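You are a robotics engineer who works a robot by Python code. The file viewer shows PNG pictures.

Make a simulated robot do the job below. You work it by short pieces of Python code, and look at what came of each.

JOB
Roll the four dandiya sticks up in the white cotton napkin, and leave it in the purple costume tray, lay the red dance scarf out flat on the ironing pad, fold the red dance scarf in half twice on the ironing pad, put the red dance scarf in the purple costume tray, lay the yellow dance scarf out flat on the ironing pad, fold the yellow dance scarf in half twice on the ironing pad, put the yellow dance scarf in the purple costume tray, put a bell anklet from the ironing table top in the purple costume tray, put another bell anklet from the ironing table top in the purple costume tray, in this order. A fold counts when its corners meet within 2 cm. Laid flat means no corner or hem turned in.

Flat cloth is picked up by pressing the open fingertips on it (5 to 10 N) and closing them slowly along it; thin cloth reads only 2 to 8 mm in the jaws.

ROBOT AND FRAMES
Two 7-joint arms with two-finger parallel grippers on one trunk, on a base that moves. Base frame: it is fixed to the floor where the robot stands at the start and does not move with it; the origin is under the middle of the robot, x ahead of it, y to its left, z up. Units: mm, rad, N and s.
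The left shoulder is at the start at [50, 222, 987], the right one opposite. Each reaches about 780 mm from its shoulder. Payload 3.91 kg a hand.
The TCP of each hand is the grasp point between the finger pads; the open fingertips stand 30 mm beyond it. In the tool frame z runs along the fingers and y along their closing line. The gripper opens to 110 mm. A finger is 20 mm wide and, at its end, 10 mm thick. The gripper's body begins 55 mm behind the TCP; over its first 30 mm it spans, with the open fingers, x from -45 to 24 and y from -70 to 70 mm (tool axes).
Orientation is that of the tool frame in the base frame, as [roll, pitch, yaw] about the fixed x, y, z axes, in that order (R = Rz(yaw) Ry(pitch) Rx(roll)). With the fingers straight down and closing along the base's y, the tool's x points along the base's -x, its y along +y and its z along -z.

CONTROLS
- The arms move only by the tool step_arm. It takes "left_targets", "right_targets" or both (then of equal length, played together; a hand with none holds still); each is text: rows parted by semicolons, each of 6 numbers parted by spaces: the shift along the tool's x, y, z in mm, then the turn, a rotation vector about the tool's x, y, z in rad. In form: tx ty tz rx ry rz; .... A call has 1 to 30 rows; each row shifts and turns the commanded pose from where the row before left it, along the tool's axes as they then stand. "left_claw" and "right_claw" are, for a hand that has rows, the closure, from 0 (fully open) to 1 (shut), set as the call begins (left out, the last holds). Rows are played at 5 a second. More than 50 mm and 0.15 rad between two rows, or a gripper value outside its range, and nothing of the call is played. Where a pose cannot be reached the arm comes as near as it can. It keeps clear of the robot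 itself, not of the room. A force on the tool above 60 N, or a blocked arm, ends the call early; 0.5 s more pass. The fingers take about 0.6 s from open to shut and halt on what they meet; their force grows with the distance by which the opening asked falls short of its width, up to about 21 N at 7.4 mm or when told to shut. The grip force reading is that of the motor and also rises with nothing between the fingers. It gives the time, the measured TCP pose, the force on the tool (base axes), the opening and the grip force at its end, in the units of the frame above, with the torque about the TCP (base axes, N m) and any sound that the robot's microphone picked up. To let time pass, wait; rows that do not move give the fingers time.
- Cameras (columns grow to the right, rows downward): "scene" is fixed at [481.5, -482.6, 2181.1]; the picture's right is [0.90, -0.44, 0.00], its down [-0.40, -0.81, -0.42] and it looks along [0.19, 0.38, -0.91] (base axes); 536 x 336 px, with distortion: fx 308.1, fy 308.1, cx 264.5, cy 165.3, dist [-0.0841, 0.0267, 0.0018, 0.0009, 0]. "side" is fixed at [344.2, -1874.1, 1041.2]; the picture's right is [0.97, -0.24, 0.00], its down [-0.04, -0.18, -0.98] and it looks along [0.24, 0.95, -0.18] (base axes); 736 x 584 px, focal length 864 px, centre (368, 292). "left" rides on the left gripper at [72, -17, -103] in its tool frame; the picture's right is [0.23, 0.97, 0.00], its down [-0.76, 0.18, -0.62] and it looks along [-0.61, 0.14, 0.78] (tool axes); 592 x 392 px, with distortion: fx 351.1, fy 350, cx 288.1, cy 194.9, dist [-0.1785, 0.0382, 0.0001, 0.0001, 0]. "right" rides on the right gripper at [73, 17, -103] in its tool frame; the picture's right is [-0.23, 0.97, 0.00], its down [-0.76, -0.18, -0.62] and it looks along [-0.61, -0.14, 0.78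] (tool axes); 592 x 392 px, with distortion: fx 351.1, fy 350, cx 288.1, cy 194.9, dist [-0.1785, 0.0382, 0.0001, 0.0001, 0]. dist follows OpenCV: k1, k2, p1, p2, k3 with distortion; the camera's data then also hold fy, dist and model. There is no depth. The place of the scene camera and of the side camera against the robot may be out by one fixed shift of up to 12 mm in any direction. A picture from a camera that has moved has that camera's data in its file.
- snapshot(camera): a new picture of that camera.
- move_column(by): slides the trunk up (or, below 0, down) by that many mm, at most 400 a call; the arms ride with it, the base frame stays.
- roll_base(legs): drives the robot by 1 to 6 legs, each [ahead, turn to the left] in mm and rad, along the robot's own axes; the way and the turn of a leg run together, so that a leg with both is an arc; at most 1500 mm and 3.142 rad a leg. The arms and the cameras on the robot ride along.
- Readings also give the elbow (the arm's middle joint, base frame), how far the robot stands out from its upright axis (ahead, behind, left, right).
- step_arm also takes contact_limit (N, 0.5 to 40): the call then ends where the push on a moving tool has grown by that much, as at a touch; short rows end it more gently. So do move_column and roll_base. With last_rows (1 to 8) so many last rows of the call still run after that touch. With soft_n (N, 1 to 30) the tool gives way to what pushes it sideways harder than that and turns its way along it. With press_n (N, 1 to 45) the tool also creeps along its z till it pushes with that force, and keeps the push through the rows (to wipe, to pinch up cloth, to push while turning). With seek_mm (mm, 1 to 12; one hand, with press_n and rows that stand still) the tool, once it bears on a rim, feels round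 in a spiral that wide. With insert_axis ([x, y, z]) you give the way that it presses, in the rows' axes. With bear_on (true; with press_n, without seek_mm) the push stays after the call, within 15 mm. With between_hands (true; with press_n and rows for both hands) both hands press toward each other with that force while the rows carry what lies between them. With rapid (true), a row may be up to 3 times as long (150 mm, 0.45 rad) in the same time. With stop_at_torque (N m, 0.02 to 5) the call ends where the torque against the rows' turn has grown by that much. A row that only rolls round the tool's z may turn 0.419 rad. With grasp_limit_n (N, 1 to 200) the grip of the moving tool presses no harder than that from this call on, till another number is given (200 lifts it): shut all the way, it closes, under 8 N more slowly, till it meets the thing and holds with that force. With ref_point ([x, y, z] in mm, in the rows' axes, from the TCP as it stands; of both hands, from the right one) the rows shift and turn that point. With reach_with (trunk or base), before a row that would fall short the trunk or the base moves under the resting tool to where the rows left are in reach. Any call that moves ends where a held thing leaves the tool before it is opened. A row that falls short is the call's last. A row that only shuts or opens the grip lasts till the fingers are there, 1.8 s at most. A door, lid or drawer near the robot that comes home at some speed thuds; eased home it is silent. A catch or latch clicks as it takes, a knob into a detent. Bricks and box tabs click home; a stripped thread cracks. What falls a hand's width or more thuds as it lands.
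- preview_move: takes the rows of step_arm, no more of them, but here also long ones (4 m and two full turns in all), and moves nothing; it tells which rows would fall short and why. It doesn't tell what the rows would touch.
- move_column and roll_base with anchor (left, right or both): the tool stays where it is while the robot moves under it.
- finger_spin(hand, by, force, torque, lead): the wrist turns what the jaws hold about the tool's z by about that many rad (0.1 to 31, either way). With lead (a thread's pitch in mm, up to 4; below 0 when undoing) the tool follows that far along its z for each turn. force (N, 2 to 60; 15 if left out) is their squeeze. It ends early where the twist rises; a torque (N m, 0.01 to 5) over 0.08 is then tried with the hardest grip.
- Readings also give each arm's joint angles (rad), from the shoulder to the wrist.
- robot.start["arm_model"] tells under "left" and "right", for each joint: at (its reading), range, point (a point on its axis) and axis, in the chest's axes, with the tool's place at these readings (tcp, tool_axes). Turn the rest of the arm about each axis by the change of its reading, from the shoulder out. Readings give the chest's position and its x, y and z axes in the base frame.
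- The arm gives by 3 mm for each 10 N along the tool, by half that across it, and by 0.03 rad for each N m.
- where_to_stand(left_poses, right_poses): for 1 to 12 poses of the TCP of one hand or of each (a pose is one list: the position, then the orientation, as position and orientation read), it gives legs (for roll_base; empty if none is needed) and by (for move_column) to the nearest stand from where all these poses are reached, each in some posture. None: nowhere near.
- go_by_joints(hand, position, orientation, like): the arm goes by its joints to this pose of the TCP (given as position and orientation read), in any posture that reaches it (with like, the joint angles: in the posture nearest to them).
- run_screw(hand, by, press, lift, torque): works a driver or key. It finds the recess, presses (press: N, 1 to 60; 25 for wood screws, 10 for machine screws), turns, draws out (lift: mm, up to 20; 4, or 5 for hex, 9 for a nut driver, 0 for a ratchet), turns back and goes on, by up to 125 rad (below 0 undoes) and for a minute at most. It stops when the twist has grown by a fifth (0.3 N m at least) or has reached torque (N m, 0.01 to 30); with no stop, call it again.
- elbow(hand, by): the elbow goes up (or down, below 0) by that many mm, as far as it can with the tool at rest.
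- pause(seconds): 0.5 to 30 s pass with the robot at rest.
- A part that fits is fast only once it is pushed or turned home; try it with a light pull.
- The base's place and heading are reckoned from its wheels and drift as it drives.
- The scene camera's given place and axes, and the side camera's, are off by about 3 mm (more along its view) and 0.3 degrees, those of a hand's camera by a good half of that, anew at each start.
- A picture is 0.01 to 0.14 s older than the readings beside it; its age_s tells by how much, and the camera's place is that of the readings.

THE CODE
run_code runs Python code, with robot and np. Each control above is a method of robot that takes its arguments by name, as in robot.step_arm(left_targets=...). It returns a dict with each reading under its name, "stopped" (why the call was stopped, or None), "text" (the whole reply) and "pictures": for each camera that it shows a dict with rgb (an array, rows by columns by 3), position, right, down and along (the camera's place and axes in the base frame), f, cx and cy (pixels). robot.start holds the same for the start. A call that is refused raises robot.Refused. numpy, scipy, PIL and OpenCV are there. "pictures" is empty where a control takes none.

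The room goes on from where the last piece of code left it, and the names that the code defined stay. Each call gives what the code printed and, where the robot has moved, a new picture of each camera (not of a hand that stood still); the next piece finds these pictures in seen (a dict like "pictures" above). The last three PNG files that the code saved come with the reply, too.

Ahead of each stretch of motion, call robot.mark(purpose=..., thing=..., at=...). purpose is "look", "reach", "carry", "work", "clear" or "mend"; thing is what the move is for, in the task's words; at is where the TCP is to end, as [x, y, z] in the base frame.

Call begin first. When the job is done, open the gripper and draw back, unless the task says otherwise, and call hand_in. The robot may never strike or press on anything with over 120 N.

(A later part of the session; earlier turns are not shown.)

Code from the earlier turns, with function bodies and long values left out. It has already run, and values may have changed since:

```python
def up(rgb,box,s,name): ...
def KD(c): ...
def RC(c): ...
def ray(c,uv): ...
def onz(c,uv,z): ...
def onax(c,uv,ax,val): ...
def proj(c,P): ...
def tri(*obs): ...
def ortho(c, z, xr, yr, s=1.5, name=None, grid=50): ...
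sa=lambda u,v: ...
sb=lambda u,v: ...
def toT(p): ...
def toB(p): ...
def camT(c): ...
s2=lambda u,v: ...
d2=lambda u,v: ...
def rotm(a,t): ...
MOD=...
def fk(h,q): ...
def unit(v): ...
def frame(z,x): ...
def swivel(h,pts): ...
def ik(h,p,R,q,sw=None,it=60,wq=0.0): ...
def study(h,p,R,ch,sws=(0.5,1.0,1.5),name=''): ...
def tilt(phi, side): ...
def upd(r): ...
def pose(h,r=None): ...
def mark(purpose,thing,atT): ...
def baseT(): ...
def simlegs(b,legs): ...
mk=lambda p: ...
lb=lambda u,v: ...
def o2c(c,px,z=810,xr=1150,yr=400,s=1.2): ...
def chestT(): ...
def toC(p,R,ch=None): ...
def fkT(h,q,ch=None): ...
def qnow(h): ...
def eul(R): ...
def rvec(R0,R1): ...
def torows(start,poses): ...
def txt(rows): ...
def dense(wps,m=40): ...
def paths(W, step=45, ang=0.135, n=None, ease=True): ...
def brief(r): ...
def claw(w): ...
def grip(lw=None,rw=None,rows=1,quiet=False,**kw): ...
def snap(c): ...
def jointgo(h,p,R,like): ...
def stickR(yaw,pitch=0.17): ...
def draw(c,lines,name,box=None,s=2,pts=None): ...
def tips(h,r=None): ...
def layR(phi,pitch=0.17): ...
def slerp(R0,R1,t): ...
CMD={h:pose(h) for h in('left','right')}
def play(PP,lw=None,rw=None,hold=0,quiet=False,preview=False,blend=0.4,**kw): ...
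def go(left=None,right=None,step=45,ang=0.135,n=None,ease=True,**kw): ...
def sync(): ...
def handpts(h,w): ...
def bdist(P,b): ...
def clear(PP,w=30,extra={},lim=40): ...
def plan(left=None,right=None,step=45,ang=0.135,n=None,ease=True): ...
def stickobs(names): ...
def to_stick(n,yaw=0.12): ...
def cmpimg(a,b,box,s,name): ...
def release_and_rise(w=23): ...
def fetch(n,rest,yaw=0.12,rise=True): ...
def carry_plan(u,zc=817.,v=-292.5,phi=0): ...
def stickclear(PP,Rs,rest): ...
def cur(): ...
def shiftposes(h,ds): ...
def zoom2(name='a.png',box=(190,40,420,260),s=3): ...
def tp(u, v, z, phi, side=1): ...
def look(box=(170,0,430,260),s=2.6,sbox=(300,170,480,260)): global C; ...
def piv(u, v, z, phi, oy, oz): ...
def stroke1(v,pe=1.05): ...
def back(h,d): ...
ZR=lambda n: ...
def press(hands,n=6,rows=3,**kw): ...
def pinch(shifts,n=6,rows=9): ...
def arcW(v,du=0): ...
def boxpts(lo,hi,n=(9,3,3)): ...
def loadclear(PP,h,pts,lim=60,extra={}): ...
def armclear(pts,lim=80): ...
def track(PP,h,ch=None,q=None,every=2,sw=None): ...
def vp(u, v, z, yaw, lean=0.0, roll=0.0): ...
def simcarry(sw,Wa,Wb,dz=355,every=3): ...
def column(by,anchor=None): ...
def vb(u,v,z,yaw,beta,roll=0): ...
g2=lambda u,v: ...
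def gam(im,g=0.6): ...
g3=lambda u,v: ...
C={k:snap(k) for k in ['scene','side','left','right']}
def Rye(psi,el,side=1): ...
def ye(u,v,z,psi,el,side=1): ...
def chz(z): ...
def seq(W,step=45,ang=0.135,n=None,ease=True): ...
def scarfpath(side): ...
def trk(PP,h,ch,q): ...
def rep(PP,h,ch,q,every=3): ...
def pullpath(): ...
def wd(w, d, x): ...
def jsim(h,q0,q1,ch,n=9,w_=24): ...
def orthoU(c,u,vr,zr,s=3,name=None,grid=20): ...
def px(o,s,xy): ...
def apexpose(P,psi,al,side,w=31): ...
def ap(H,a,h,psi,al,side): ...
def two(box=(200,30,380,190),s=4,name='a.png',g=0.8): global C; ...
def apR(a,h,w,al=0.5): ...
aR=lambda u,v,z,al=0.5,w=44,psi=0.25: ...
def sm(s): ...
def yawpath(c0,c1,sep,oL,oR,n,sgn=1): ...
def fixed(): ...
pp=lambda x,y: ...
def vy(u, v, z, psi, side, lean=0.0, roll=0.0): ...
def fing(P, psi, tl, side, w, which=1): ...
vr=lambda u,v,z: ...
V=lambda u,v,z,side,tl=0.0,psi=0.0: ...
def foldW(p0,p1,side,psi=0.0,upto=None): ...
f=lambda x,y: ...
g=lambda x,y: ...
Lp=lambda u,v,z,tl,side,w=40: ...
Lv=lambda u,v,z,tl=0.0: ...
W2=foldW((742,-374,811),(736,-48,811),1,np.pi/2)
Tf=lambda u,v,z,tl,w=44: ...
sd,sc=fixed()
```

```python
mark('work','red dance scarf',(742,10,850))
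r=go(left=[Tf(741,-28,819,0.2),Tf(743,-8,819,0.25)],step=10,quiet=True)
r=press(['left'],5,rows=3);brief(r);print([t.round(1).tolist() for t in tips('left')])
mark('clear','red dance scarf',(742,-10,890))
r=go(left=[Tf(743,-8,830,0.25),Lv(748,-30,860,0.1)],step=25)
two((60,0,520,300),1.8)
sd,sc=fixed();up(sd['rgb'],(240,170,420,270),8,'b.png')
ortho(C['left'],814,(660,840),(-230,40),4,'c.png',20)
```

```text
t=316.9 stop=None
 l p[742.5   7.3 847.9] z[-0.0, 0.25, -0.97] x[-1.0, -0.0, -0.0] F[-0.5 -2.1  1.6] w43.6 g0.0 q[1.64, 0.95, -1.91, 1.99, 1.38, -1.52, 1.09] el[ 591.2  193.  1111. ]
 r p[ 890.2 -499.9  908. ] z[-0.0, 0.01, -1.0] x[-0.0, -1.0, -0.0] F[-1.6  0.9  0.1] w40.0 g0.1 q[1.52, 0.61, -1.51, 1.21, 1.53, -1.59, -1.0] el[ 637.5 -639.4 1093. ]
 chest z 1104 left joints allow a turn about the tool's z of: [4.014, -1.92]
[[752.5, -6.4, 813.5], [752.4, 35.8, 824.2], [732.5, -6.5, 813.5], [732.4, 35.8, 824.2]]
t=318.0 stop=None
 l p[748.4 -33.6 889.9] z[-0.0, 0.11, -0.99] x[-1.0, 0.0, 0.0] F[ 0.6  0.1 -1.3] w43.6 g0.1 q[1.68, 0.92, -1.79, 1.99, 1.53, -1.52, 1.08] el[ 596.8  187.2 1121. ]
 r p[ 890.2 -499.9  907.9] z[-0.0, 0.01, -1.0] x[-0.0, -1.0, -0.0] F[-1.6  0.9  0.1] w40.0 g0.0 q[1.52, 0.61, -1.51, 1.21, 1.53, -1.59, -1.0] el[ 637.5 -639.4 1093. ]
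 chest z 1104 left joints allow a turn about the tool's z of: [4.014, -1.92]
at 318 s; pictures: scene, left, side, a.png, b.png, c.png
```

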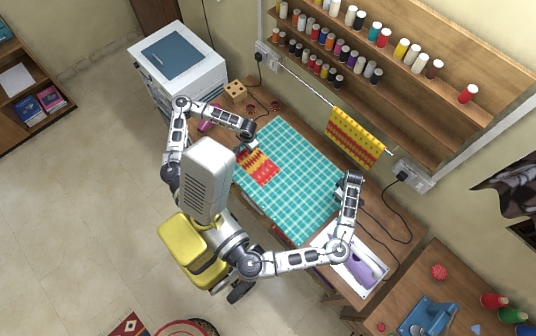

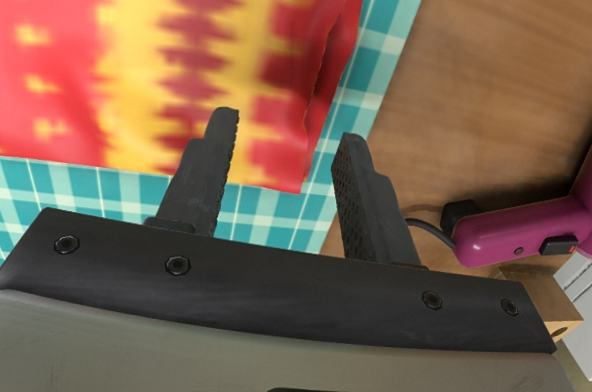

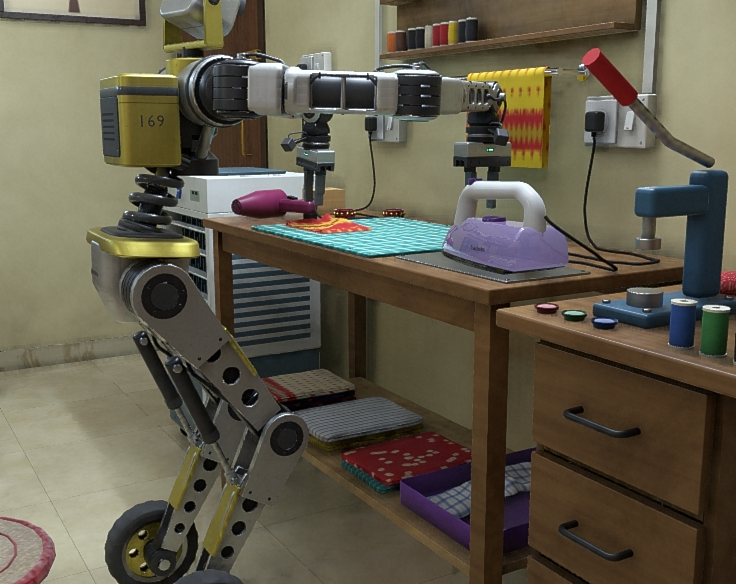

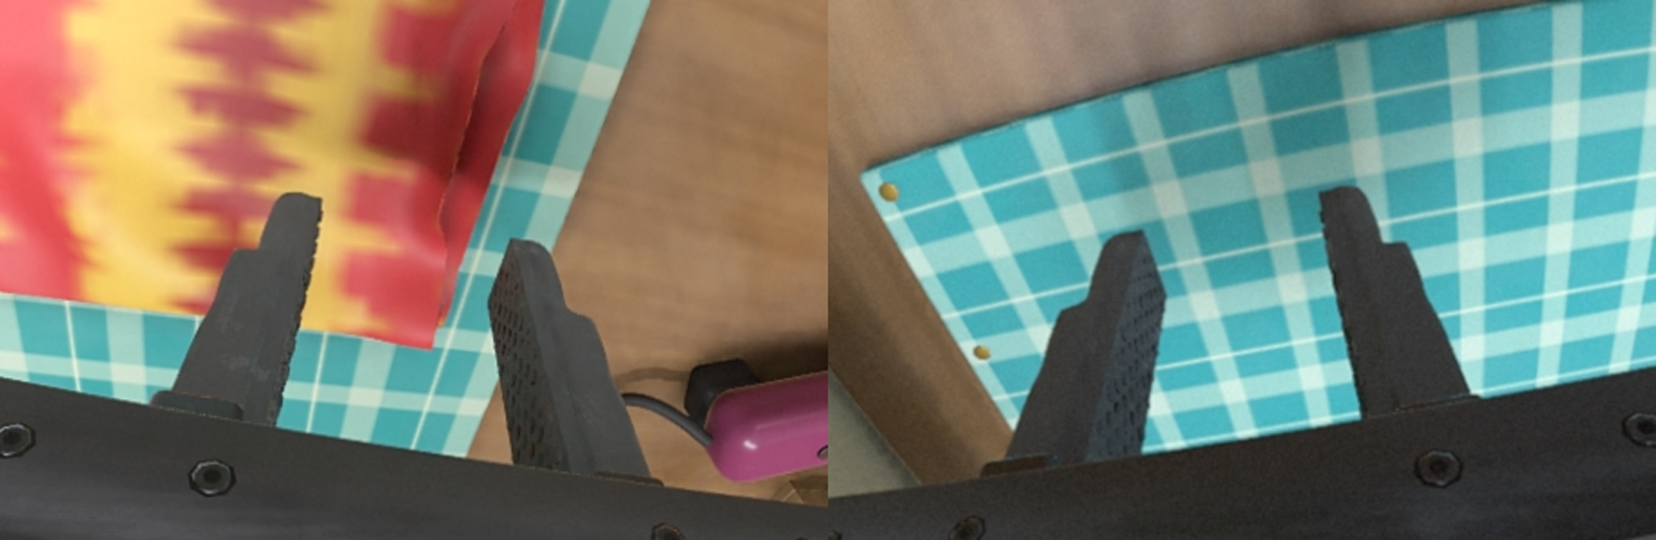

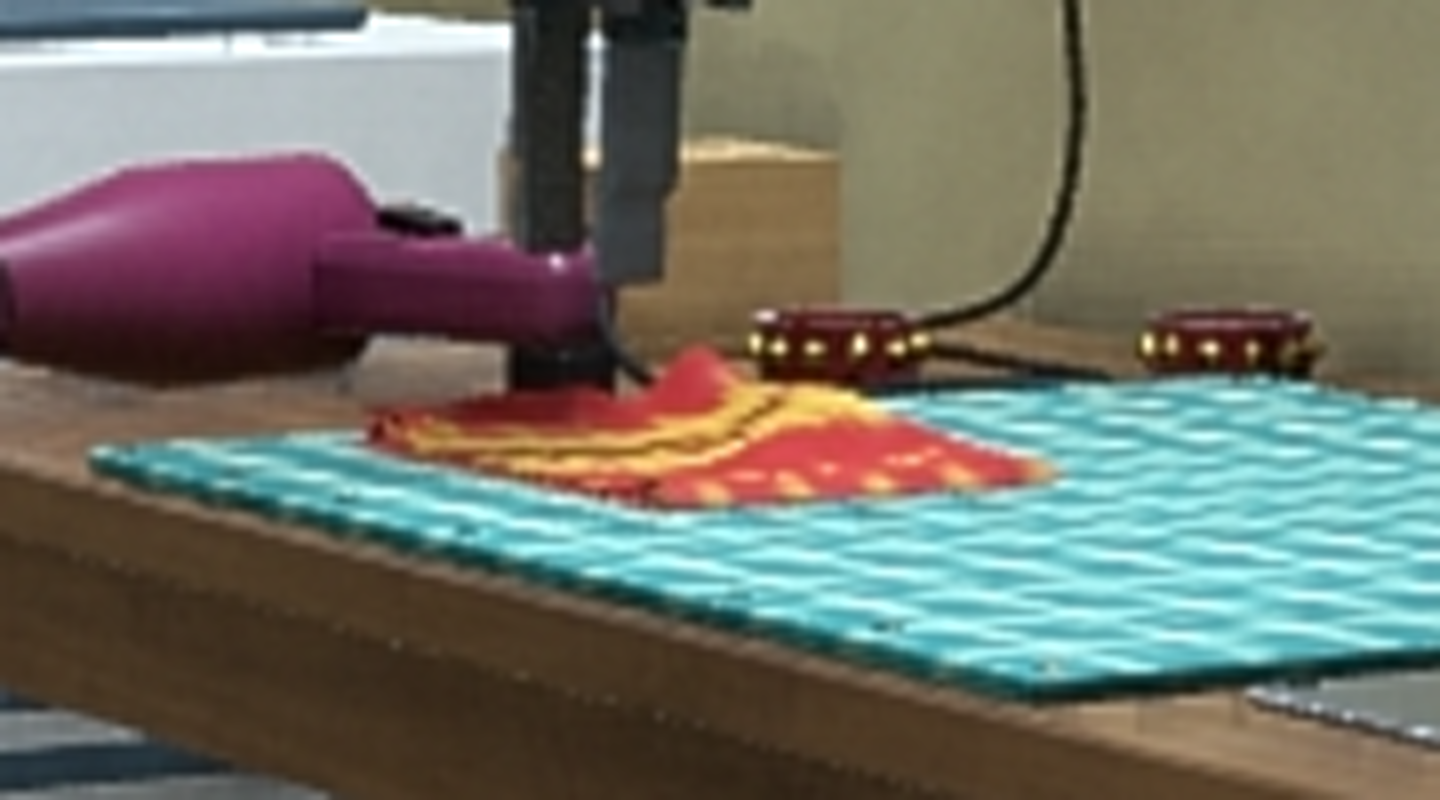

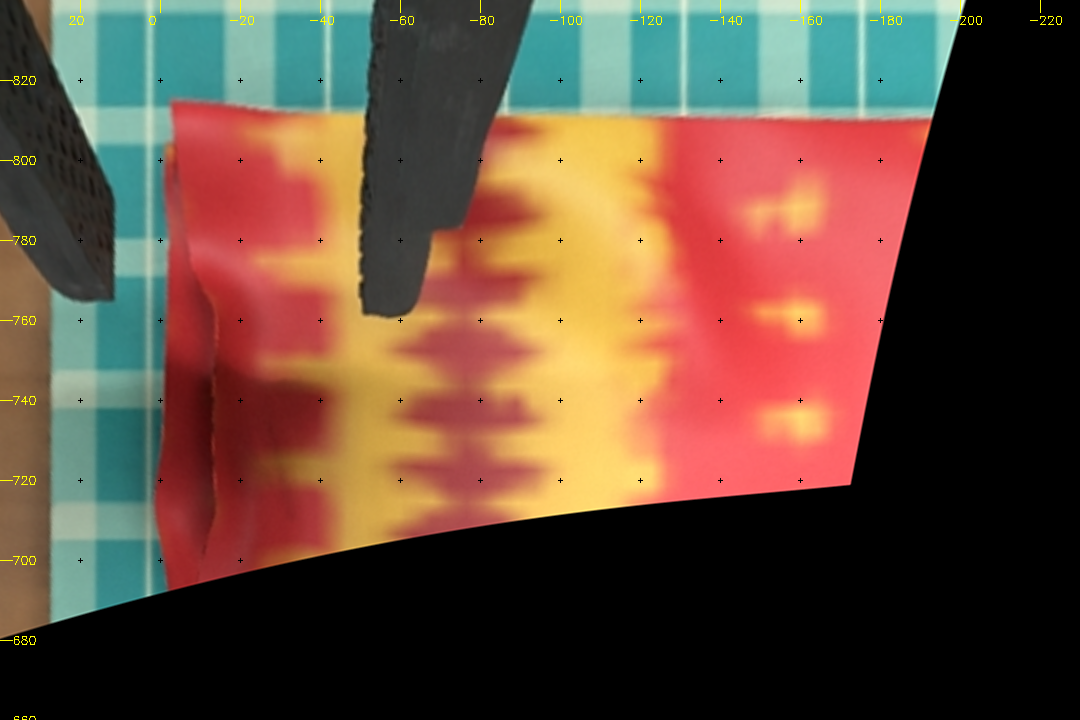

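```python
o=(240,170)
for nm,xy,v in(('peak',(700,347),-8),('hump',(830,385),-115),('near corner',(372,415),-5),('near corner low',(368,440),-3),('foldfar',(1058,470),-200),('foldnear',(655,500),-205)):
    print(nm,onax(sd,px(o,8,xy),1,v).round(1))
up(C['left']['rgb'],(220,0,400,220),5,'a.png')
ortho(sc,812,(640,860),(-260,60),4,'b.png',20)
up(sd['rgb'],(275,200,385,245),13,'c.png')
```

```text
peak [799.2  -8.  833. ]
hump [ 785.8 -115.   831.2]
near corner [689.   -5.  817.6]
near corner low [688.5  -3.  809.8]
foldfar [ 813.3 -200.   812.7]
foldnear [ 680.7 -205.   812.5]
at 318 s; pictures: a.png, b.png, c.png
```

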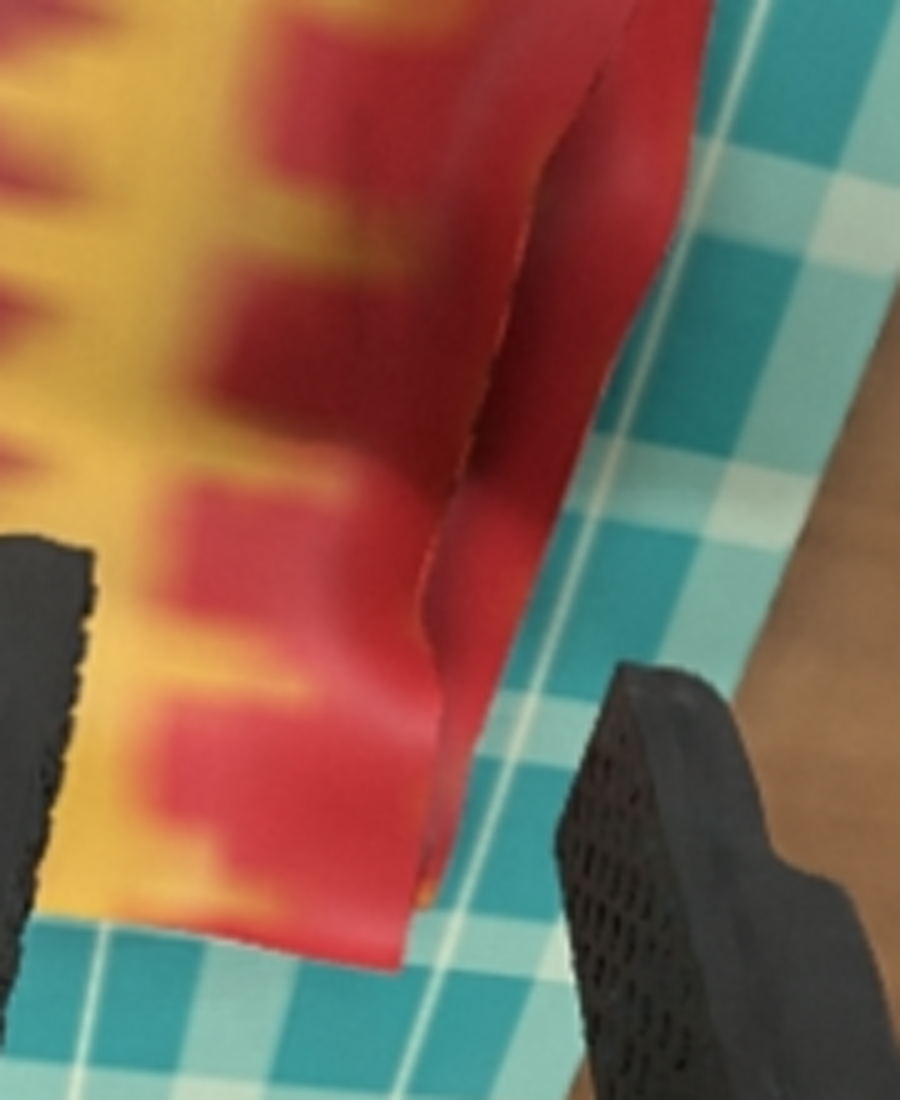

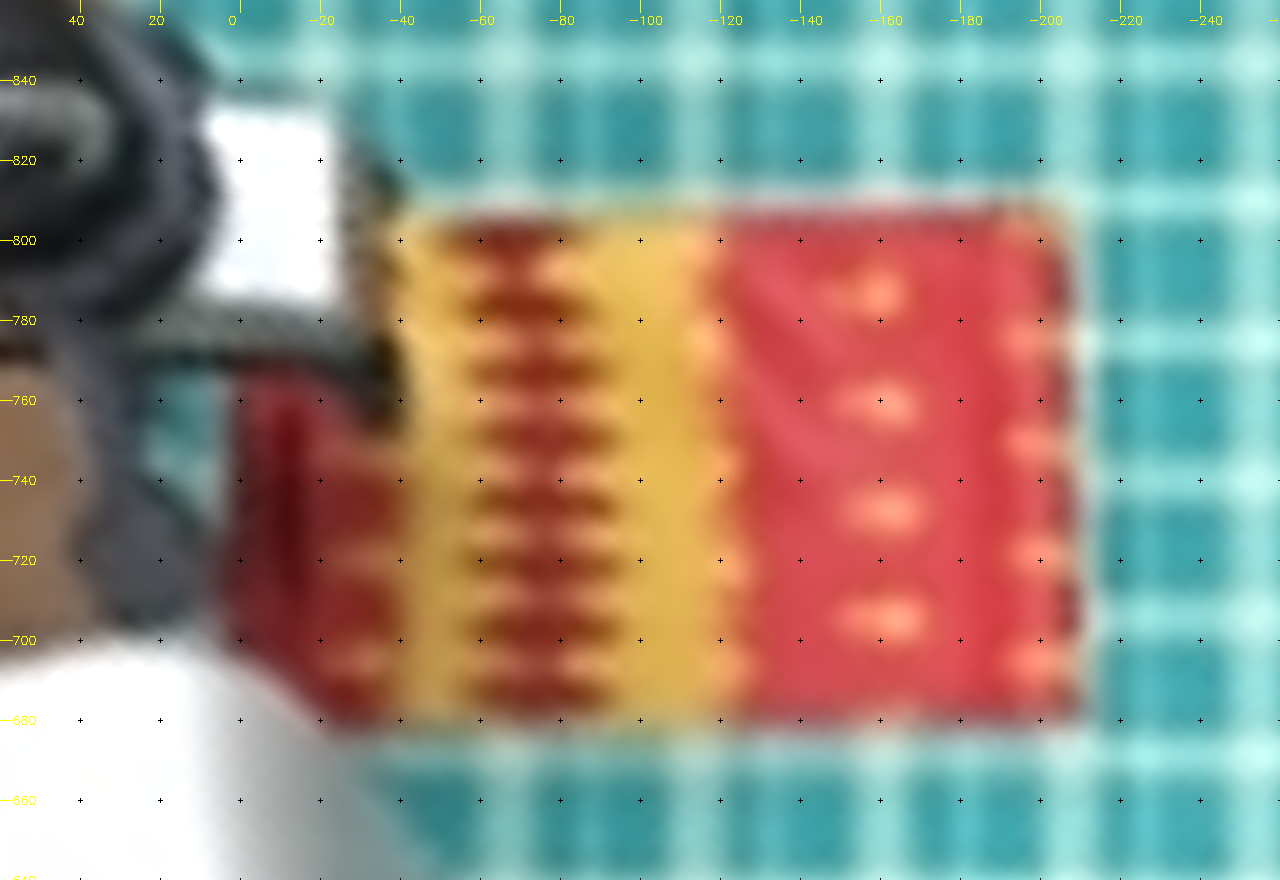

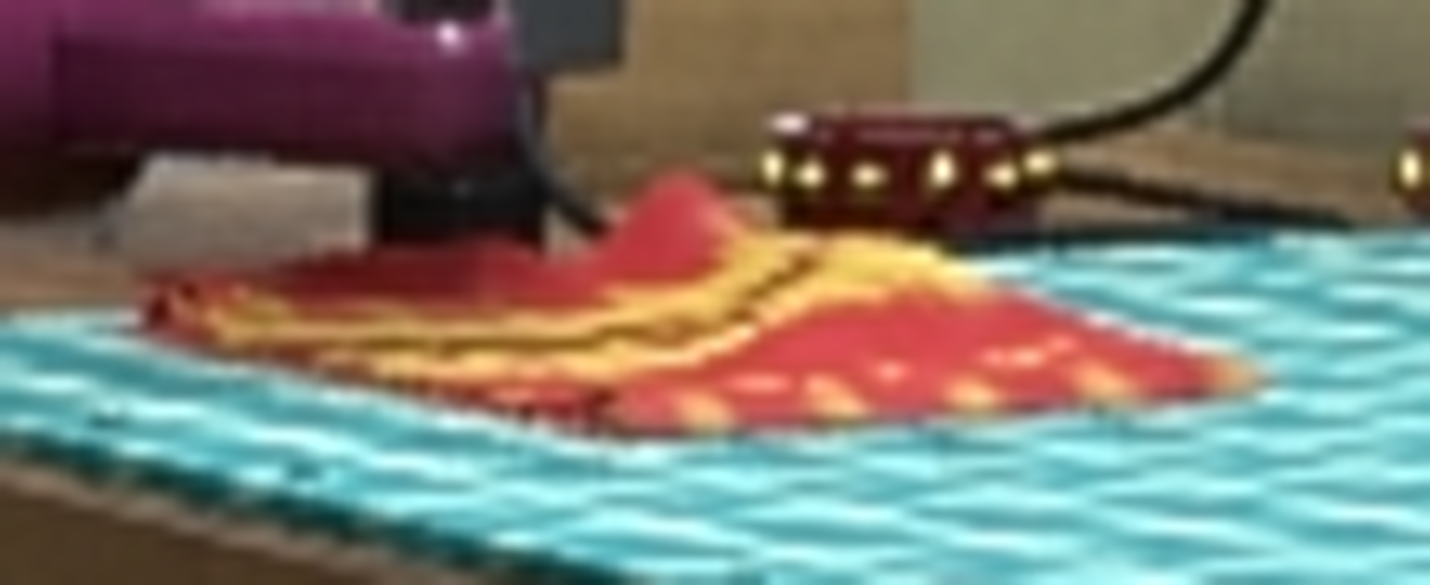

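```python
mark('work','red dance scarf',(790,-62,845))
r=go(left=[Lv(780,-55,850,0.03),Lv(790,-62,838,0),Lv(790,-62,817,0)],step=18,lw=92,quiet=True)
r=press(['left'],9,rows=4);brief(r);print([t.round(1).tolist() for t in tips('left')])
print(MOD['right']['rng'],MOD['left']['rng'])
```

```text
t=320.7 stop=None
 l p[789.7 -62.6 840.4] z[0.0, 0.01, -1.0] x[-1.0, 0.0, -0.0] F[ 0.6 -0.7  5.7] w91.6 g0.1 q[1.56, 0.8, -1.8, 1.78, 1.51, -1.34, 1.0] el[ 622.6  161.8 1096.9]
 r p[ 890.  -500.1  908.1] z[-0.0, 0.01, -1.0] x[-0.0, -1.0, -0.0] F[-1.8  1.4 -0.3] w40.0 g0.0 q[1.52, 0.61, -1.51, 1.21, 1.53, -1.59, -1.0] el[ 637.5 -639.4 1093. ]
 chest z 1104 left joints allow a turn about the tool's z of: [4.014, -1.92]
[[799.7, -108.2, 810.2], [799.9, -16.6, 810.7], [779.7, -108.2, 810.1], [779.9, -16.6, 810.6]]
[[-1.2  3. ]
 [-0.4  2.6]
 [-2.6  2.6]
 [ 0.   2.5]
 [-2.9  2.9]
 [-2.   2. ]
 [-3.   3. ]] [[-1.2  3. ]
 [-0.4  2.6]
 [-2.6  2.6]
 [ 0.   2.5]
 [-2.9  2.9]
 [-2.   2. ]
 [-3.   3. ]]
at 321 s; pictures: scene, left, side
```

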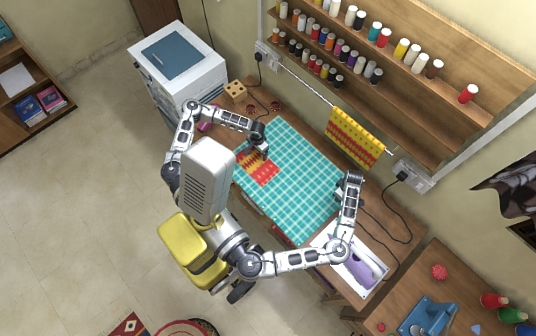

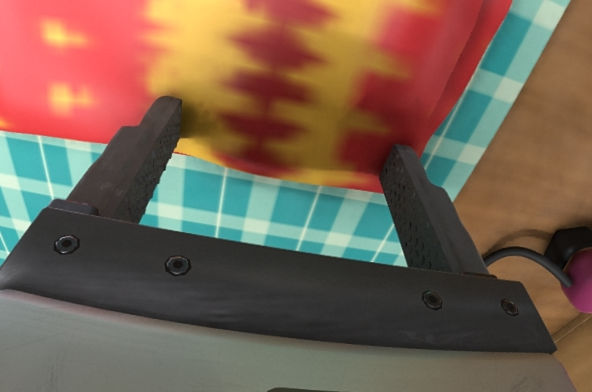

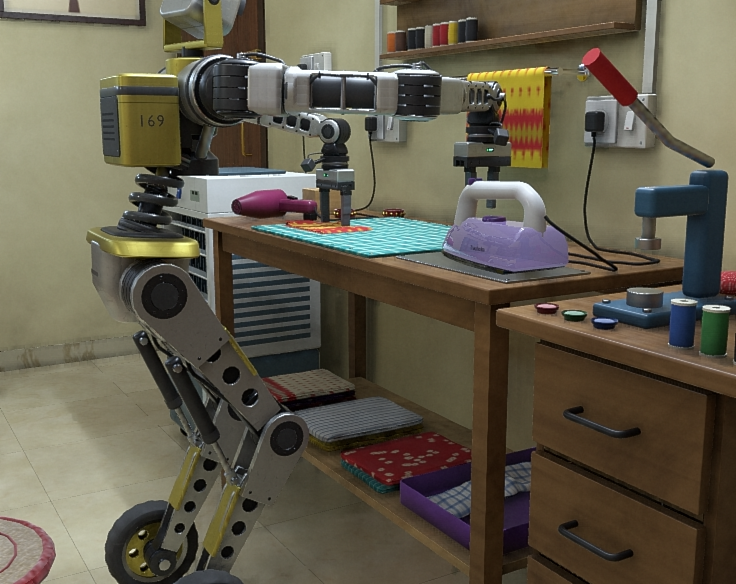

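```python
Rv=lambda u,v,z,psi=np.pi/2,el=-np.pi/2: ye(u,v,z,psi,el,1)
q0=qnow('right');print(q0)
A=[CMD['right'],ye(830,-330,880,0.8,-np.pi/2,-1)]
# turn from x=-v to x=-u: psi (side -1) from 0 to -pi/2
A=[CMD['right'],ye(820,-330,872,-0.8,-np.pi/2,-1),Rv(746,-190,850)]
PA=seq({'right':A});qa=rep(PA,'right',chz(1107),q0,4)
B=[Rv(745,-165,811),Rv(745,-130,880),Rv(740,-125,985),Rv(690,-330,1005,0.9),Rv(630,-480,1005,0.4),Rv(572,-620,960,0.1),Rv(550,-710,870,0)]
PB=seq({'right':B});qb=rep(PB,'right',chz(1107),qa,2)
Cc=[Rv(550,-710,870-340,0),Rv(610,-715,528,0,-1.25),Rv(690,-720,522,0,-0.95),Rv(820,-722,490,0,-0.6),Rv(990,-722,480,0,-0.45),Rv(930,-722,405,0,-0.7),Rv(850,-722,312,0,-1.3)]
PC=seq({'right':Cc});qc=rep(PC,'right',chz(767),qb,2)
clear(PB,5);clear(PC,5)
```

```text
[ 1.5  0.6 -1.5  1.2  1.5 -1.6 -1. ]
r 0 [ 883. -482.  879.] [1.52, 0.6, -1.51, 1.26, 1.52, -1.59, -0.85] e0 el [ 639. -636. 1095.] wr [ 883. -482. 1099.] {}
r 4 [ 837. -371.  874.] [1.5, 0.46, -1.51, 1.46, 1.51, -1.59, 0.01] e0 el [ 659. -598. 1089.] wr [ 837. -371. 1094.] {}
r 8 [ 789. -270.  863.] [1.47, 0.24, -1.52, 1.51, 1.47, -1.59, 0.8] e0 el [ 677. -537. 1079.] wr [ 788. -271. 1083.] {}
r 12 [ 746. -190.  850.] [1.44, 0.02, -1.54, 1.47, 1.43, -1.59, 1.42] e0 el [ 682. -472. 1068.] wr [ 746. -190. 1070.] {}
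r 0 [ 745. -152.  836.] [1.41, -0.11, -1.56, 1.32, 1.41, -1.56, 1.4] e0 el [ 678. -433. 1062.] wr [ 745. -152. 1056.] {}
r 2 [ 743. -128.  916.] [1.55, -0.2, -1.45, 1.24, 1.51, -1.69, 1.4] e0 el [ 676. -407. 1104.] wr [ 743. -128. 1136.] {}
r 4 [ 736. -140.  987.] [1.67, -0.17, -1.34, 1.26, 1.6, -1.8, 1.48] e0 el [ 676. -415. 1140.] wr [ 736. -141. 1206.] {}
r 6 [ 717. -219.  994.] [1.64, 0.1, -1.3, 1.62, 1.66, -1.85, 1.83] e0 el [ 683. -494. 1134.] wr [ 717. -219. 1214.] {}
r 8 [ 698. -298. 1002.] [1.63, 0.35, -1.24, 1.88, 1.74, -1.88, 2.1] e0 el [ 669. -570. 1130.] wr [ 698. -298. 1222.] {}
r 10 [ 672. -376. 1005.] [1.62, 0.63, -1.18, 2.1, 1.82, -1.9, 2.32] e0 el [ 633. -644. 1126.] wr [ 672. -376. 1225.] {}
r 12 [ 641. -453. 1005.] [1.6, 0.94, -1.12, 2.28, 1.91, -1.92, 2.45] e0 el [ 570. -713. 1121.] wr [ 641. -453. 1225.] {}
r 14 [ 610. -529.  989.] [1.53, 1.32, -1.07, 2.4, 1.92, -1.89, 2.38] e0 el [ 471. -764. 1113.] wr [ 609. -529. 1209.] {}
r 16 [ 578. -605.  965.] [1.44, 1.72, -1.1, 2.43, 1.85, -1.78, 2.15] e0 el [ 353. -774. 1119.] wr [ 578. -605. 1185.] {}
r 18 [ 560. -668.  912.] [1.35, 1.97, -1.3, 2.37, 1.68, -1.56, 1.91] e0 el [ 286. -757. 1133.] wr [ 560. -668. 1132.] {}
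r 20 [ 550. -710.  870.] [1.3, 2.04, -1.46, 2.27, 1.58, -1.4, 1.78] e0 el [ 268. -750. 1140.] wr [ 550. -710. 1090.] {}
r 0 [ 566. -711.  529.] [1.32, 2.05, -1.48, 2.27, 1.56, -1.31, 1.78] e0 el [ 265. -749.  798.] wr [ 547. -711.  748.] {'table': 6, 'apron': 32}
r 2 [ 618. -715.  527.] [1.38, 2.06, -1.58, 2.26, 1.45, -1.03, 1.78] e0 el [ 261. -748.  790.] wr [ 542. -715.  734.] {'table': 16, 'apron': 37}
r 4 [ 688. -720.  522.] [1.42, 1.96, -1.71, 2.18, 1.27, -0.72, 1.88] e0 el [ 286. -758.  779.] wr [ 561. -720.  702.] {'table': 24, 'apron': 20}
r 6 [ 776. -721.  501.] [1.49, 1.72, -1.93, 1.99, 0.82, -0.39, 2.29] e0 el [ 352. -774.  762.] wr [ 611. -721.  645.] {'legR': 39, 'apron': 22}
r 8 [ 865. -722.  487.] [1.3, 1.45, -1.82, 1.71, 0.16, -0.25, 3.0] e1 el [ 432. -772.  747.] wr [ 678. -722.  604.] {'legR': 25, 'apron': 22}
r 10 [ 953. -722.  482.] [1.15, 1.18, -1.61, 1.36, 0.15, -0.16, 3.0] e0 el [ 501. -748.  712.] wr [ 758. -722.  584.] {'table': 42, 'legR': 24, 'apron': 12}
r 12 [ 955. -722.  436.] [1.28, 1.07, -1.87, 1.23, 0.28, -0.11, 2.99] e0 el [ 530. -734.  715.] wr [ 773. -722.  560.] {'table': 30, 'legR': 30, 'apron': 5}
r 14 [ 910. -722.  381.] [1.6, 0.94, -2.52, 1.23, 0.63, -0.04, 2.99] e0 el [ 567. -715.  756.] wr [ 765. -722.  546.] {'table': -18, 'iron': 35, 'legR': 41, 'apron': -31}
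r 15 [ 893. -722.  360.] [1.8, 0.82, -2.57, 1.3, 0.8, 0.05, 3.0] e257 el [ 590. -694.  798.] wr [ 812. -670.  616.] {'table': -60, 'iron': -15, 'ironh': 25, 'apron': -65}
r 16 [ 875. -722.  340.] [2.97, 1.35, -2.57, 2.45, 0.97, -0.09, 2.38] e1073 el [ 409. -766.  840.] wr [ 590. -543.  869.] {'table': 8, 'iron': 10}
r 18 [ 850. -722.  312.] [1.42, 0.86, -2.35, 1.01, 2.07, -0.51, 1.53] e0 el [ 583. -698.  722.] wr [ 791. -722.  524.] {'table': -4, 'iron': 48, 'apron': -20}
right 21 rows, near: {'table': (28, 0)}
right 19 rows, near: {'table': (16, 0), 'apron': (21, 5), 'tray': (-21, 18), 'shelf': (11, 18)}
at 321 s; pictures: none, as the robot has not moved
```

```python
def setelbow(h,p,R,q,ch,dz):
    pc,Rc=toC(p,R,ch);q,e,pts=ik(h,pc,Rc,q);z0=fkT(h,q,ch)[2][3][2];s=swivel(h,pts)
    for k in range(200):
        s+=0.01*np.sign(dz);q2,e,pts=ik(h,pc,Rc,q,s)
        if e>2:break
        q=q2
        if abs(fkT(h,q,ch)[2][3][2]-z0)>=abs(dz):break
    return q
for dz in(-110,-190):
    q1=setelbow('right',*Rv(746,-190,850),qa,chz(1107),dz);print('---',dz,np.round(q1,2).tolist(),fkT('right',q1,chz(1107))[2][3])
    B=[Rv(745,-165,811),Rv(745,-135,880),Rv(738,-135,985),Rv(690,-330,1002,0.9),Rv(630,-480,1000,0.4),Rv(560,-620,950,0.1,-1.45),Rv(535,-715,870,0,-1.3)]
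    PB=seq({'right':B});qb=rep(PB,'right',chz(1107),q1,3)
    Cc=[Rv(535,-715,870-340,0,-1.3),Rv(610,-715,526,0,-1.1),Rv(690,-720,522,0,-0.9),Rv(820,-722,485,0,-0.75),Rv(990,-722,478,0,-0.7),Rv(930,-722,400,0,-0.9),Rv(850,-722,312,0,-1.35)]
    PC=seq({'right':Cc});qc=rep(PC,'right',chz(767),qb,2)
    clear(PB,5);clear(PC,5)
```

```text
--- -110 [1.01, -0.1, -1.03, 1.47, 0.88, -2.01, 1.23] [ 642.3 -436.   959.7]
r 0 [ 745. -154.  837.] [1.02, -0.21, -1.07, 1.33, 0.85, -1.94, 1.23] e0 el [ 639. -406.  965.] wr [ 745. -154. 1057.] {}
r 3 [ 740. -135.  962.] [1.39, -0.26, -1.08, 1.25, 1.21, -2.01, 1.37] e0 el [ 669. -390. 1067.] wr [ 739. -135. 1182.] {}
r 6 [ 715. -228.  993.] [1.49, 0.07, -1.13, 1.65, 1.52, -2.01, 1.85] e0 el [ 684. -488. 1092.] wr [ 715. -228. 1213.] {}
r 9 [ 686. -341. 1002.] [1.5, 0.46, -1.09, 2.01, 1.71, -2.01, 2.25] e0 el [ 658. -600. 1098.] wr [ 685. -341. 1222.] {}
r 12 [ 639. -457. 1000.] [1.45, 0.92, -0.96, 2.29, 1.87, -2.0, 2.49] e0 el [ 575. -709. 1094.] wr [ 639. -457. 1220.] {}
r 15 [ 586. -568.  969.] [1.23, 1.64, -0.84, 2.51, 1.86, -1.72, 2.24] e0 el [ 378. -776. 1122.] wr [ 569. -570. 1188.] {}
r 16 [ 568. -604.  956.] [1.2, 1.93, -0.93, 2.51, 1.83, -1.54, 2.07] e10 el [ 301. -760. 1151.] wr [ 547. -611. 1176.] {}
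r 17 [ 555. -638.  935.] [1.2, 2.13, -1.1, 2.51, 1.76, -1.36, 1.9] e6 el [ 251. -737. 1167.] wr [ 523. -643. 1153.] {}
r 18 [ 547. -670.  908.] [1.21, 2.25, -1.29, 2.49, 1.66, -1.19, 1.77] e0 el [ 222. -718. 1173.] wr [ 503. -672. 1123.] {}
r 20 [ 535. -715.  870.] [1.23, 2.33, -1.54, 2.38, 1.57, -0.98, 1.61] e0 el [ 202. -703. 1171.] wr [ 476. -715. 1082.] {}
r 0 [ 565. -715.  528.] [1.25, 2.27, -1.56, 2.36, 1.52, -0.92, 1.66] e0 el [ 214. -715.  822.] wr [ 489. -715.  735.] {}
r 2 [ 657. -718.  524.] [1.32, 2.06, -1.65, 2.25, 1.31, -0.69, 1.84] e0 el [ 262. -747.  795.] wr [ 535. -718.  707.] {'table': 38, 'apron': 45}
r 4 [ 744. -721.  507.] [1.38, 1.8, -1.76, 2.06, 1.08, -0.53, 2.07] e0 el [ 331. -771.  773.] wr [ 596. -721.  670.] {'table': 39, 'legR': 42, 'apron': 7}
r 6 [ 828. -722.  485.] [1.39, 1.53, -1.83, 1.8, 0.9, -0.39, 2.29] e0 el [ 410. -775.  756.] wr [ 666. -722.  634.] {'table': 40, 'legR': 27, 'apron': 9}
r 8 [ 914. -722.  481.] [1.41, 1.26, -1.84, 1.48, 1.08, -0.35, 2.17] e0 el [ 488. -758.  745.] wr [ 749. -722.  626.] {'table': 15, 'legR': 20, 'apron': -16}
r 10 [ 983. -722.  469.] [1.41, 1.0, -1.88, 1.11, 1.5, -0.3, 1.81] e0 el [ 555. -722.  733.] wr [ 818. -722.  615.] {'table': -2, 'iron': 45, 'legR': 38, 'apron': -35}
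r 12 [ 928. -722.  398.] [1.34, 1.02, -1.93, 1.15, 1.53, -0.36, 1.8] e0 el [ 546. -726.  721.] wr [ 793. -722.  572.] {'table': 16, 'legR': 36, 'apron': -11}
r 14 [ 882. -722.  347.] [1.29, 0.97, -1.94, 1.07, 1.69, -0.57, 1.66] e0 el [ 556. -716.  709.] wr [ 796. -722.  549.] {'table': 21, 'legR': 41, 'apron': -3}
r 16 [ 850. -722.  312.] [1.24, 0.9, -1.94, 0.96, 1.78, -0.71, 1.58] e0 el [ 568. -704.  695.] wr [ 802. -722.  527.] {'table': 27, 'legR': 48, 'apron': 5}
right 21 rows, near: {'table': (29, 0)}
right 17 rows, near: {'table': (38, 4), 'apron': (8, 5), 'tray': (-22, 15), 'shelf': (11, 16)}
--- -190 [1.01, -0.1, -1.03, 1.47, 0.88, -2.01, 1.23] [ 642.3 -436.   959.7]
r 0 [ 745. -154.  837.] [1.02, -0.21, -1.07, 1.33, 0.85, -1.94, 1.23] e0 el [ 639. -406.  965.] wr [ 745. -154. 1057.] {}
r 3 [ 740. -135.  962.] [1.39, -0.26, -1.08, 1.25, 1.21, -2.01, 1.37] e0 el [ 669. -390. 1067.] wr [ 739. -135. 1182.] {}
r 6 [ 715. -228.  993.] [1.49, 0.07, -1.13, 1.65, 1.52, -2.01, 1.85] e0 el [ 684. -488. 1092.] wr [ 715. -228. 1213.] {}
r 9 [ 686. -341. 1002.] [1.5, 0.46, -1.09, 2.01, 1.71, -2.01, 2.25] e0 el [ 658. -600. 1098.] wr [ 685. -341. 1222.] {}
r 12 [ 639. -457. 1000.] [1.45, 0.92, -0.96, 2.29, 1.87, -2.0, 2.49] e0 el [ 575. -709. 1094.] wr [ 639. -457. 1220.] {}
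r 15 [ 586. -568.  969.] [1.23, 1.64, -0.84, 2.51, 1.86, -1.72, 2.24] e0 el [ 378. -776. 1122.] wr [ 569. -570. 1188.] {}
r 16 [ 568. -604.  956.] [1.2, 1.93, -0.93, 2.51, 1.83, -1.54, 2.07] e10 el [ 301. -760. 1151.] wr [ 547. -611. 1176.] {}
r 17 [ 555. -638.  935.] [1.2, 2.13, -1.1, 2.51, 1.76, -1.36, 1.9] e6 el [ 251. -737. 1167.] wr [ 523. -643. 1153.] {}
r 18 [ 547. -670.  908.] [1.21, 2.25, -1.29, 2.49, 1.66, -1.19, 1.77] e0 el [ 222. -718. 1173.] wr [ 503. -672. 1123.] {}
r 20 [ 535. -715.  870.] [1.23, 2.33, -1.54, 2.38, 1.57, -0.98, 1.61] e0 el [ 202. -703. 1171.] wr [ 476. -715. 1082.] {}
r 0 [ 565. -715.  528.] [1.25, 2.27, -1.56, 2.36, 1.52, -0.92, 1.66] e0 el [ 214. -715.  822.] wr [ 489. -715.  735.] {}
r 2 [ 657. -718.  524.] [1.32, 2.06, -1.65, 2.25, 1.31, -0.69, 1.84] e0 el [ 262. -747.  795.] wr [ 535. -718.  707.] {'table': 38, 'apron': 45}
r 4 [ 744. -721.  507.] [1.38, 1.8, -1.76, 2.06, 1.08, -0.53, 2.07] e0 el [ 331. -771.  773.] wr [ 596. -721.  670.] {'table': 39, 'legR': 42, 'apron': 7}
r 6 [ 828. -722.  485.] [1.39, 1.53, -1.83, 1.8, 0.9, -0.39, 2.29] e0 el [ 410. -775.  756.] wr [ 666. -722.  634.] {'table': 40, 'legR': 27, 'apron': 9}
r 8 [ 914. -722.  481.] [1.41, 1.26, -1.84, 1.48, 1.08, -0.35, 2.17] e0 el [ 488. -758.  745.] wr [ 749. -722.  626.] {'table': 15, 'legR': 20, 'apron': -16}
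r 10 [ 983. -722.  469.] [1.41, 1.0, -1.88, 1.11, 1.5, -0.3, 1.81] e0 el [ 555. -722.  733.] wr [ 818. -722.  615.] {'table': -2, 'iron': 45, 'legR': 38, 'apron': -35}
r 12 [ 928. -722.  398.] [1.34, 1.02, -1.93, 1.15, 1.53, -0.36, 1.8] e0 el [ 546. -726.  721.] wr [ 793. -722.  572.] {'table': 16, 'legR': 36, 'apron': -11}
r 14 [ 882. -722.  347.] [1.29, 0.97, -1.94, 1.07, 1.69, -0.57, 1.66] e0 el [ 556. -716.  709.] wr [ 796. -722.  549.] {'table': 21, 'legR': 41, 'apron': -3}
r 16 [ 850. -722.  312.] [1.24, 0.9, -1.94, 0.96, 1.78, -0.71, 1.58] e0 el [ 568. -704.  695.] wr [ 802. -722.  527.] {'table': 27, 'legR': 48, 'apron': 5}
right 21 rows, near: {'table': (29, 0)}
right 17 rows, near: {'table': (38, 4), 'apron': (8, 5), 'tray': (-22, 15), 'shelf': (11, 16)}
at 321 s; pictures: none, as the robot has not moved
```

```python
B=[Rv(745,-165,811),Rv(745,-130,880,np.pi/2,-1.4),Rv(738,-125,982,np.pi/2,-1.0),Rv(690,-320,1000,1.45,-0.7),Rv(615,-470,1000,1.25,-0.6),Rv(560,-600,970,0.95,-0.6),Rv(560,-690,870,0.4,-0.6)]
PB=seq({'right':B});qb=rep(PB,'right',chz(1107),qa,2)
for dz in(0,-120,-200):
    q1=setelbow('right',*B[-1],qb,chz(1107),dz) if dz else qb
    print('---',dz,np.round(q1,2).tolist(),fkT('right',q1,chz(1107))[2][3])
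    Cc=[Rv(560,-690,870-340,0.4,-0.6),Rv(680,-718,524,0.05,-0.65),Rv(800,-722,487,0,-0.65),Rv(905,-722,474,0,-0.62),Rv(845,-722,400,0,-0.9),Rv(755,-722,312,0,-1.45)]
    PC=seq({'right':Cc});qc=rep(PC,'right',chz(767),q1,2)
clear(PB,5);clear(PC,5)
```

```text
r 0 [ 745. -152.  837.] [1.4, -0.06, -1.54, 1.38, 1.41, -1.52, 1.41] e0 el [ 679. -447. 1057.] wr [ 745. -166. 1056.] {}
r 2 [ 743. -128.  910.] [1.44, 0.02, -1.38, 1.49, 1.47, -1.46, 1.43] e0 el [ 683. -470. 1073.] wr [ 743. -192. 1121.] {}
r 4 [ 738. -125.  977.] [1.43, 0.14, -1.22, 1.64, 1.52, -1.36, 1.44] e0 el [ 681. -508. 1072.] wr [ 738. -241. 1164.] {}
r 6 [ 719. -200.  989.] [1.32, 0.46, -1.12, 1.97, 1.56, -1.29, 1.47] e0 el [ 652. -600. 1048.] wr [ 712. -340. 1159.] {'ironh': 32}
r 8 [ 699. -282.  996.] [1.17, 0.81, -0.96, 2.2, 1.68, -1.18, 1.37] e0 el [ 586. -687. 1033.] wr [ 683. -441. 1148.] {}
r 10 [ 670. -361. 1000.] [0.96, 1.23, -0.77, 2.36, 1.92, -1.02, 1.16] e0 el [ 480. -756. 1054.] wr [ 639. -530. 1137.] {}
r 12 [ 631. -437. 1000.] [0.75, 1.85, -0.76, 2.45, 2.5, -0.75, 0.53] e0 el [ 344. -767. 1166.] wr [ 582. -609. 1128.] {}
r 14 [ 596. -514.  990.] [0.94, 2.21, -1.17, 2.42, 2.8, -0.84, 0.05] e0 el [ 253. -724. 1210.] wr [ 522. -680. 1114.] {}
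r 16 [ 563. -593.  972.] [1.03, 2.41, -1.44, 2.31, 2.84, -0.96, -0.15] e0 el [ 203. -686. 1216.] wr [ 460. -742. 1096.] {}
r 18 [ 561. -638.  927.] [1.09, 2.44, -1.69, 2.26, 2.85, -0.78, -0.23] e0 el [ 191. -681. 1204.] wr [ 423. -757. 1051.] {}
r 20 [ 560. -681.  879.] [1.21, 2.43, -1.92, 2.2, 2.86, -0.58, -0.27] e0 el [ 180. -681. 1177.] wr [ 397. -761. 1004.] {}
r 21 [ 560. -690.  870.] [1.24, 2.43, -1.97, 2.19, 2.86, -0.54, -0.27] e0 el [ 177. -681. 1169.] wr [ 393. -761.  994.] {}
--- 0 [1.24, 2.43, -1.97, 2.19, 2.86, -0.54, -0.27] [ 177.2 -681.2 1169.2]
r 0 [ 589. -697.  529.] [1.23, 2.36, -1.93, 2.21, 2.86, -0.39, -0.17] e0 el [ 193. -697.  827.] wr [ 418. -753.  655.] {}
r 2 [ 678. -717.  524.] [0.96, 2.07, -1.64, 2.22, 2.86, 0.09, 0.19] e0 el [ 278. -747.  837.] wr [ 503. -727.  657.] {}
r 4 [ 763. -721.  498.] [0.25, 1.81, -0.95, 2.02, 2.86, 0.24, 0.38] e0 el [ 377. -771.  823.] wr [ 588. -723.  631.] {'legR': 42, 'apron': 41}
r 6 [ 851. -722.  481.] [-0.93, 1.87, 0.22, 1.74, 2.86, 0.25, 0.54] e0 el [ 464. -763.  805.] wr [ 674. -722.  611.] {'table': 13, 'legR': 26, 'apron': -3}
r 7 [ 896. -722.  475.] [-1.15, 2.0, 0.43, 1.57, 2.72, 0.22, 0.78] e19 el [ 507. -749.  804.] wr [ 720. -722.  611.] {'table': -15, 'iron': 38, 'legR': 25, 'apron': -32}
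r 8 [ 883. -722.  446.] [-1.15, 2.07, 0.33, 1.55, 2.73, 0.19, 0.86] e24 el [ 524. -739.  810.] wr [ 723. -722.  601.] {'table': -24, 'iron': 30, 'legR': 29, 'apron': -35}
r 9 [ 854. -722.  411.] [-1.15, 2.14, 0.23, 1.55, 2.76, 0.15, 0.91] e30 el [ 538. -730.  816.] wr [ 716. -722.  589.] {'table': -32, 'iron': 23, 'legR': 34, 'apron': -39}
r 10 [ 830. -722.  384.] [-1.15, 2.22, 0.15, 1.53, 2.81, 0.07, 0.95] e41 el [ 555. -718.  823.] wr [ 718. -722.  585.] {'table': -43, 'iron': 11, 'legR': 39, 'apron': -49}
r 11 [ 808. -722.  363.] [-1.15, 2.3, 0.08, 1.5, 2.86, -0.01, 0.98] e64 el [ 571. -704.  830.] wr [ 727. -722.  588.] {'table': -51, 'iron': -3, 'ironh': 48, 'legR': 44, 'apron': -56}
r 12 [ 786. -722.  341.] [-1.15, 2.36, 0.04, 1.46, 2.86, -0.11, 1.05] e100 el [ 584. -691.  835.] wr [ 739. -722.  594.] {'table': -62, 'iron': -16, 'ironh': 34, 'legR': 49, 'apron': -61}
r 13 [ 764. -722.  320.] [-1.15, 2.42, 0.01, 1.42, 2.86, -0.22, 1.1] e145 el [ 594. -680.  840.] wr [ 753. -723.  602.] {'table': -66, 'iron': -27, 'ironh': 21, 'apron': -63}
r 14 [ 755. -722.  312.] [-1.15, 2.44, 0.0, 1.4, 2.86, -0.26, 1.12] e164 el [ 597. -676.  841.] wr [ 758. -723.  606.] {'table': -65, 'iron': -31, 'ironh': 17, 'apron': -59}
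--- -120 [1.62, 2.57, -2.01, 2.19, 2.3, -0.73, 0.22] [ 143.2 -649.5 1086.8]
r 0 [ 589. -697.  529.] [1.58, 2.47, -2.01, 2.21, 2.24, -0.55, 0.37] e0 el [ 160. -672.  757.] wr [ 418. -753.  655.] {}
r 2 [ 678. -717.  524.] [0.75, 2.06, -1.51, 2.22, 2.23, 0.16, 0.88] e0 el [ 297. -747.  858.] wr [ 503. -727.  657.] {}
r 4 [ 763. -721.  498.] [0.11, 1.84, -0.85, 2.02, 2.72, 0.26, 0.56] e0 el [ 386. -769.  832.] wr [ 588. -723.  631.] {'legR': 42, 'apron': 40}
r 6 [ 851. -722.  481.] [-0.93, 1.87, 0.22, 1.74, 2.86, 0.25, 0.54] e0 el [ 464. -763.  805.] wr [ 674. -722.  611.] {'table': 13, 'legR': 26, 'apron': -3}
r 7 [ 896. -722.  475.] [-1.15, 2.0, 0.43, 1.57, 2.72, 0.22, 0.78] e19 el [ 507. -749.  804.] wr [ 720. -722.  611.] {'table': -15, 'iron': 38, 'legR': 25, 'apron': -32}
r 8 [ 883. -722.  446.] [-1.15, 2.07, 0.33, 1.55, 2.73, 0.19, 0.86] e24 el [ 524. -739.  810.] wr [ 723. -722.  601.] {'table': -24, 'iron': 30, 'legR': 29, 'apron': -35}
r 9 [ 854. -722.  411.] [-1.15, 2.14, 0.23, 1.55, 2.76, 0.15, 0.91] e30 el [ 538. -730.  816.] wr [ 716. -722.  589.] {'table': -32, 'iron': 23, 'legR': 34, 'apron': -39}
r 10 [ 830. -722.  384.] [-1.15, 2.22, 0.15, 1.53, 2.81, 0.07, 0.95] e41 el [ 555. -718.  823.] wr [ 718. -722.  585.] {'table': -43, 'iron': 11, 'legR': 39, 'apron': -49}
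r 11 [ 808. -722.  363.] [-1.15, 2.3, 0.08, 1.5, 2.86, -0.01, 0.98] e64 el [ 571. -704.  830.] wr [ 727. -722.  588.] {'table': -51, 'iron': -3, 'ironh': 48, 'legR': 44, 'apron': -56}
r 12 [ 786. -722.  341.] [-1.15, 2.36, 0.04, 1.46, 2.86, -0.11, 1.05] e100 el [ 584. -691.  835.] wr [ 739. -722.  594.] {'table': -62, 'iron': -16, 'ironh': 34, 'legR': 49, 'apron': -61}
r 13 [ 764. -722.  320.] [-1.15, 2.42, 0.01, 1.42, 2.86, -0.22, 1.1] e145 el [ 594. -680.  840.] wr [ 753. -723.  602.] {'table': -66, 'iron': -27, 'ironh': 21, 'apron': -63}
r 14 [ 755. -722.  312.] [-1.15, 2.44, 0.0, 1.4, 2.86, -0.26, 1.12] e164 el [ 597. -676.  841.] wr [ 758. -723.  606.] {'table': -65, 'iron': -31, 'ironh': 17, 'apron': -59}
--- -200 [1.62, 2.57, -2.01, 2.19, 2.3, -0.73, 0.22] [ 143.2 -649.5 1086.8]
r 0 [ 589. -697.  529.] [1.58, 2.47, -2.01, 2.21, 2.24, -0.55, 0.37] e0 el [ 160. -672.  757.] wr [ 418. -753.  655.] {}
r 2 [ 678. -717.  524.] [0.75, 2.06, -1.51, 2.22, 2.23, 0.16, 0.88] e0 el [ 297. -747.  858.] wr [ 503. -727.  657.] {}
r 4 [ 763. -721.  498.] [0.11, 1.84, -0.85, 2.02, 2.72, 0.26, 0.56] e0 el [ 386. -769.  832.] wr [ 588. -723.  631.] {'legR': 42, 'apron': 40}
r 6 [ 851. -722.  481.] [-0.93, 1.87, 0.22, 1.74, 2.86, 0.25, 0.54] e0 el [ 464. -763.  805.] wr [ 674. -722.  611.] {'table': 13, 'legR': 26, 'apron': -3}
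r 7 [ 896. -722.  475.] [-1.15, 2.0, 0.43, 1.57, 2.72, 0.22, 0.78] e19 el [ 507. -749.  804.] wr [ 720. -722.  611.] {'table': -15, 'iron': 38, 'legR': 25, 'apron': -32}
r 8 [ 883. -722.  446.] [-1.15, 2.07, 0.33, 1.55, 2.73, 0.19, 0.86] e24 el [ 524. -739.  810.] wr [ 723. -722.  601.] {'table': -24, 'iron': 30, 'legR': 29, 'apron': -35}
r 9 [ 854. -722.  411.] [-1.15, 2.14, 0.23, 1.55, 2.76, 0.15, 0.91] e30 el [ 538. -730.  816.] wr [ 716. -722.  589.] {'table': -32, 'iron': 23, 'legR': 34, 'apron': -39}
r 10 [ 830. -722.  384.] [-1.15, 2.22, 0.15, 1.53, 2.81, 0.07, 0.95] e41 el [ 555. -718.  823.] wr [ 718. -722.  585.] {'table': -43, 'iron': 11, 'legR': 39, 'apron': -49}
r 11 [ 808. -722.  363.] [-1.15, 2.3, 0.08, 1.5, 2.86, -0.01, 0.98] e64 el [ 571. -704.  830.] wr [ 727. -722.  588.] {'table': -51, 'iron': -3, 'ironh': 48, 'legR': 44, 'apron': -56}
r 12 [ 786. -722.  341.] [-1.15, 2.36, 0.04, 1.46, 2.86, -0.11, 1.05] e100 el [ 584. -691.  835.] wr [ 739. -722.  594.] {'table': -62, 'iron': -16, 'ironh': 34, 'legR': 49, 'apron': -61}
r 13 [ 764. -722.  320.] [-1.15, 2.42, 0.01, 1.42, 2.86, -0.22, 1.1] e145 el [ 594. -680.  840.] wr [ 753. -723.  602.] {'table': -66, 'iron': -27, 'ironh': 21, 'apron': -63}
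r 14 [ 755. -722.  312.] [-1.15, 2.44, 0.0, 1.4, 2.86, -0.26, 1.12] e164 el [ 597. -676.  841.] wr [ 758. -723.  606.] {'table': -65, 'iron': -31, 'ironh': 17, 'apron': -59}
right 22 rows, near: {'table': (29, 0)}
right 15 rows, near: {'tray': (-22, 13), 'shelf': (12, 14)}
at 321 s; pictures: none, as the robot has not moved
```

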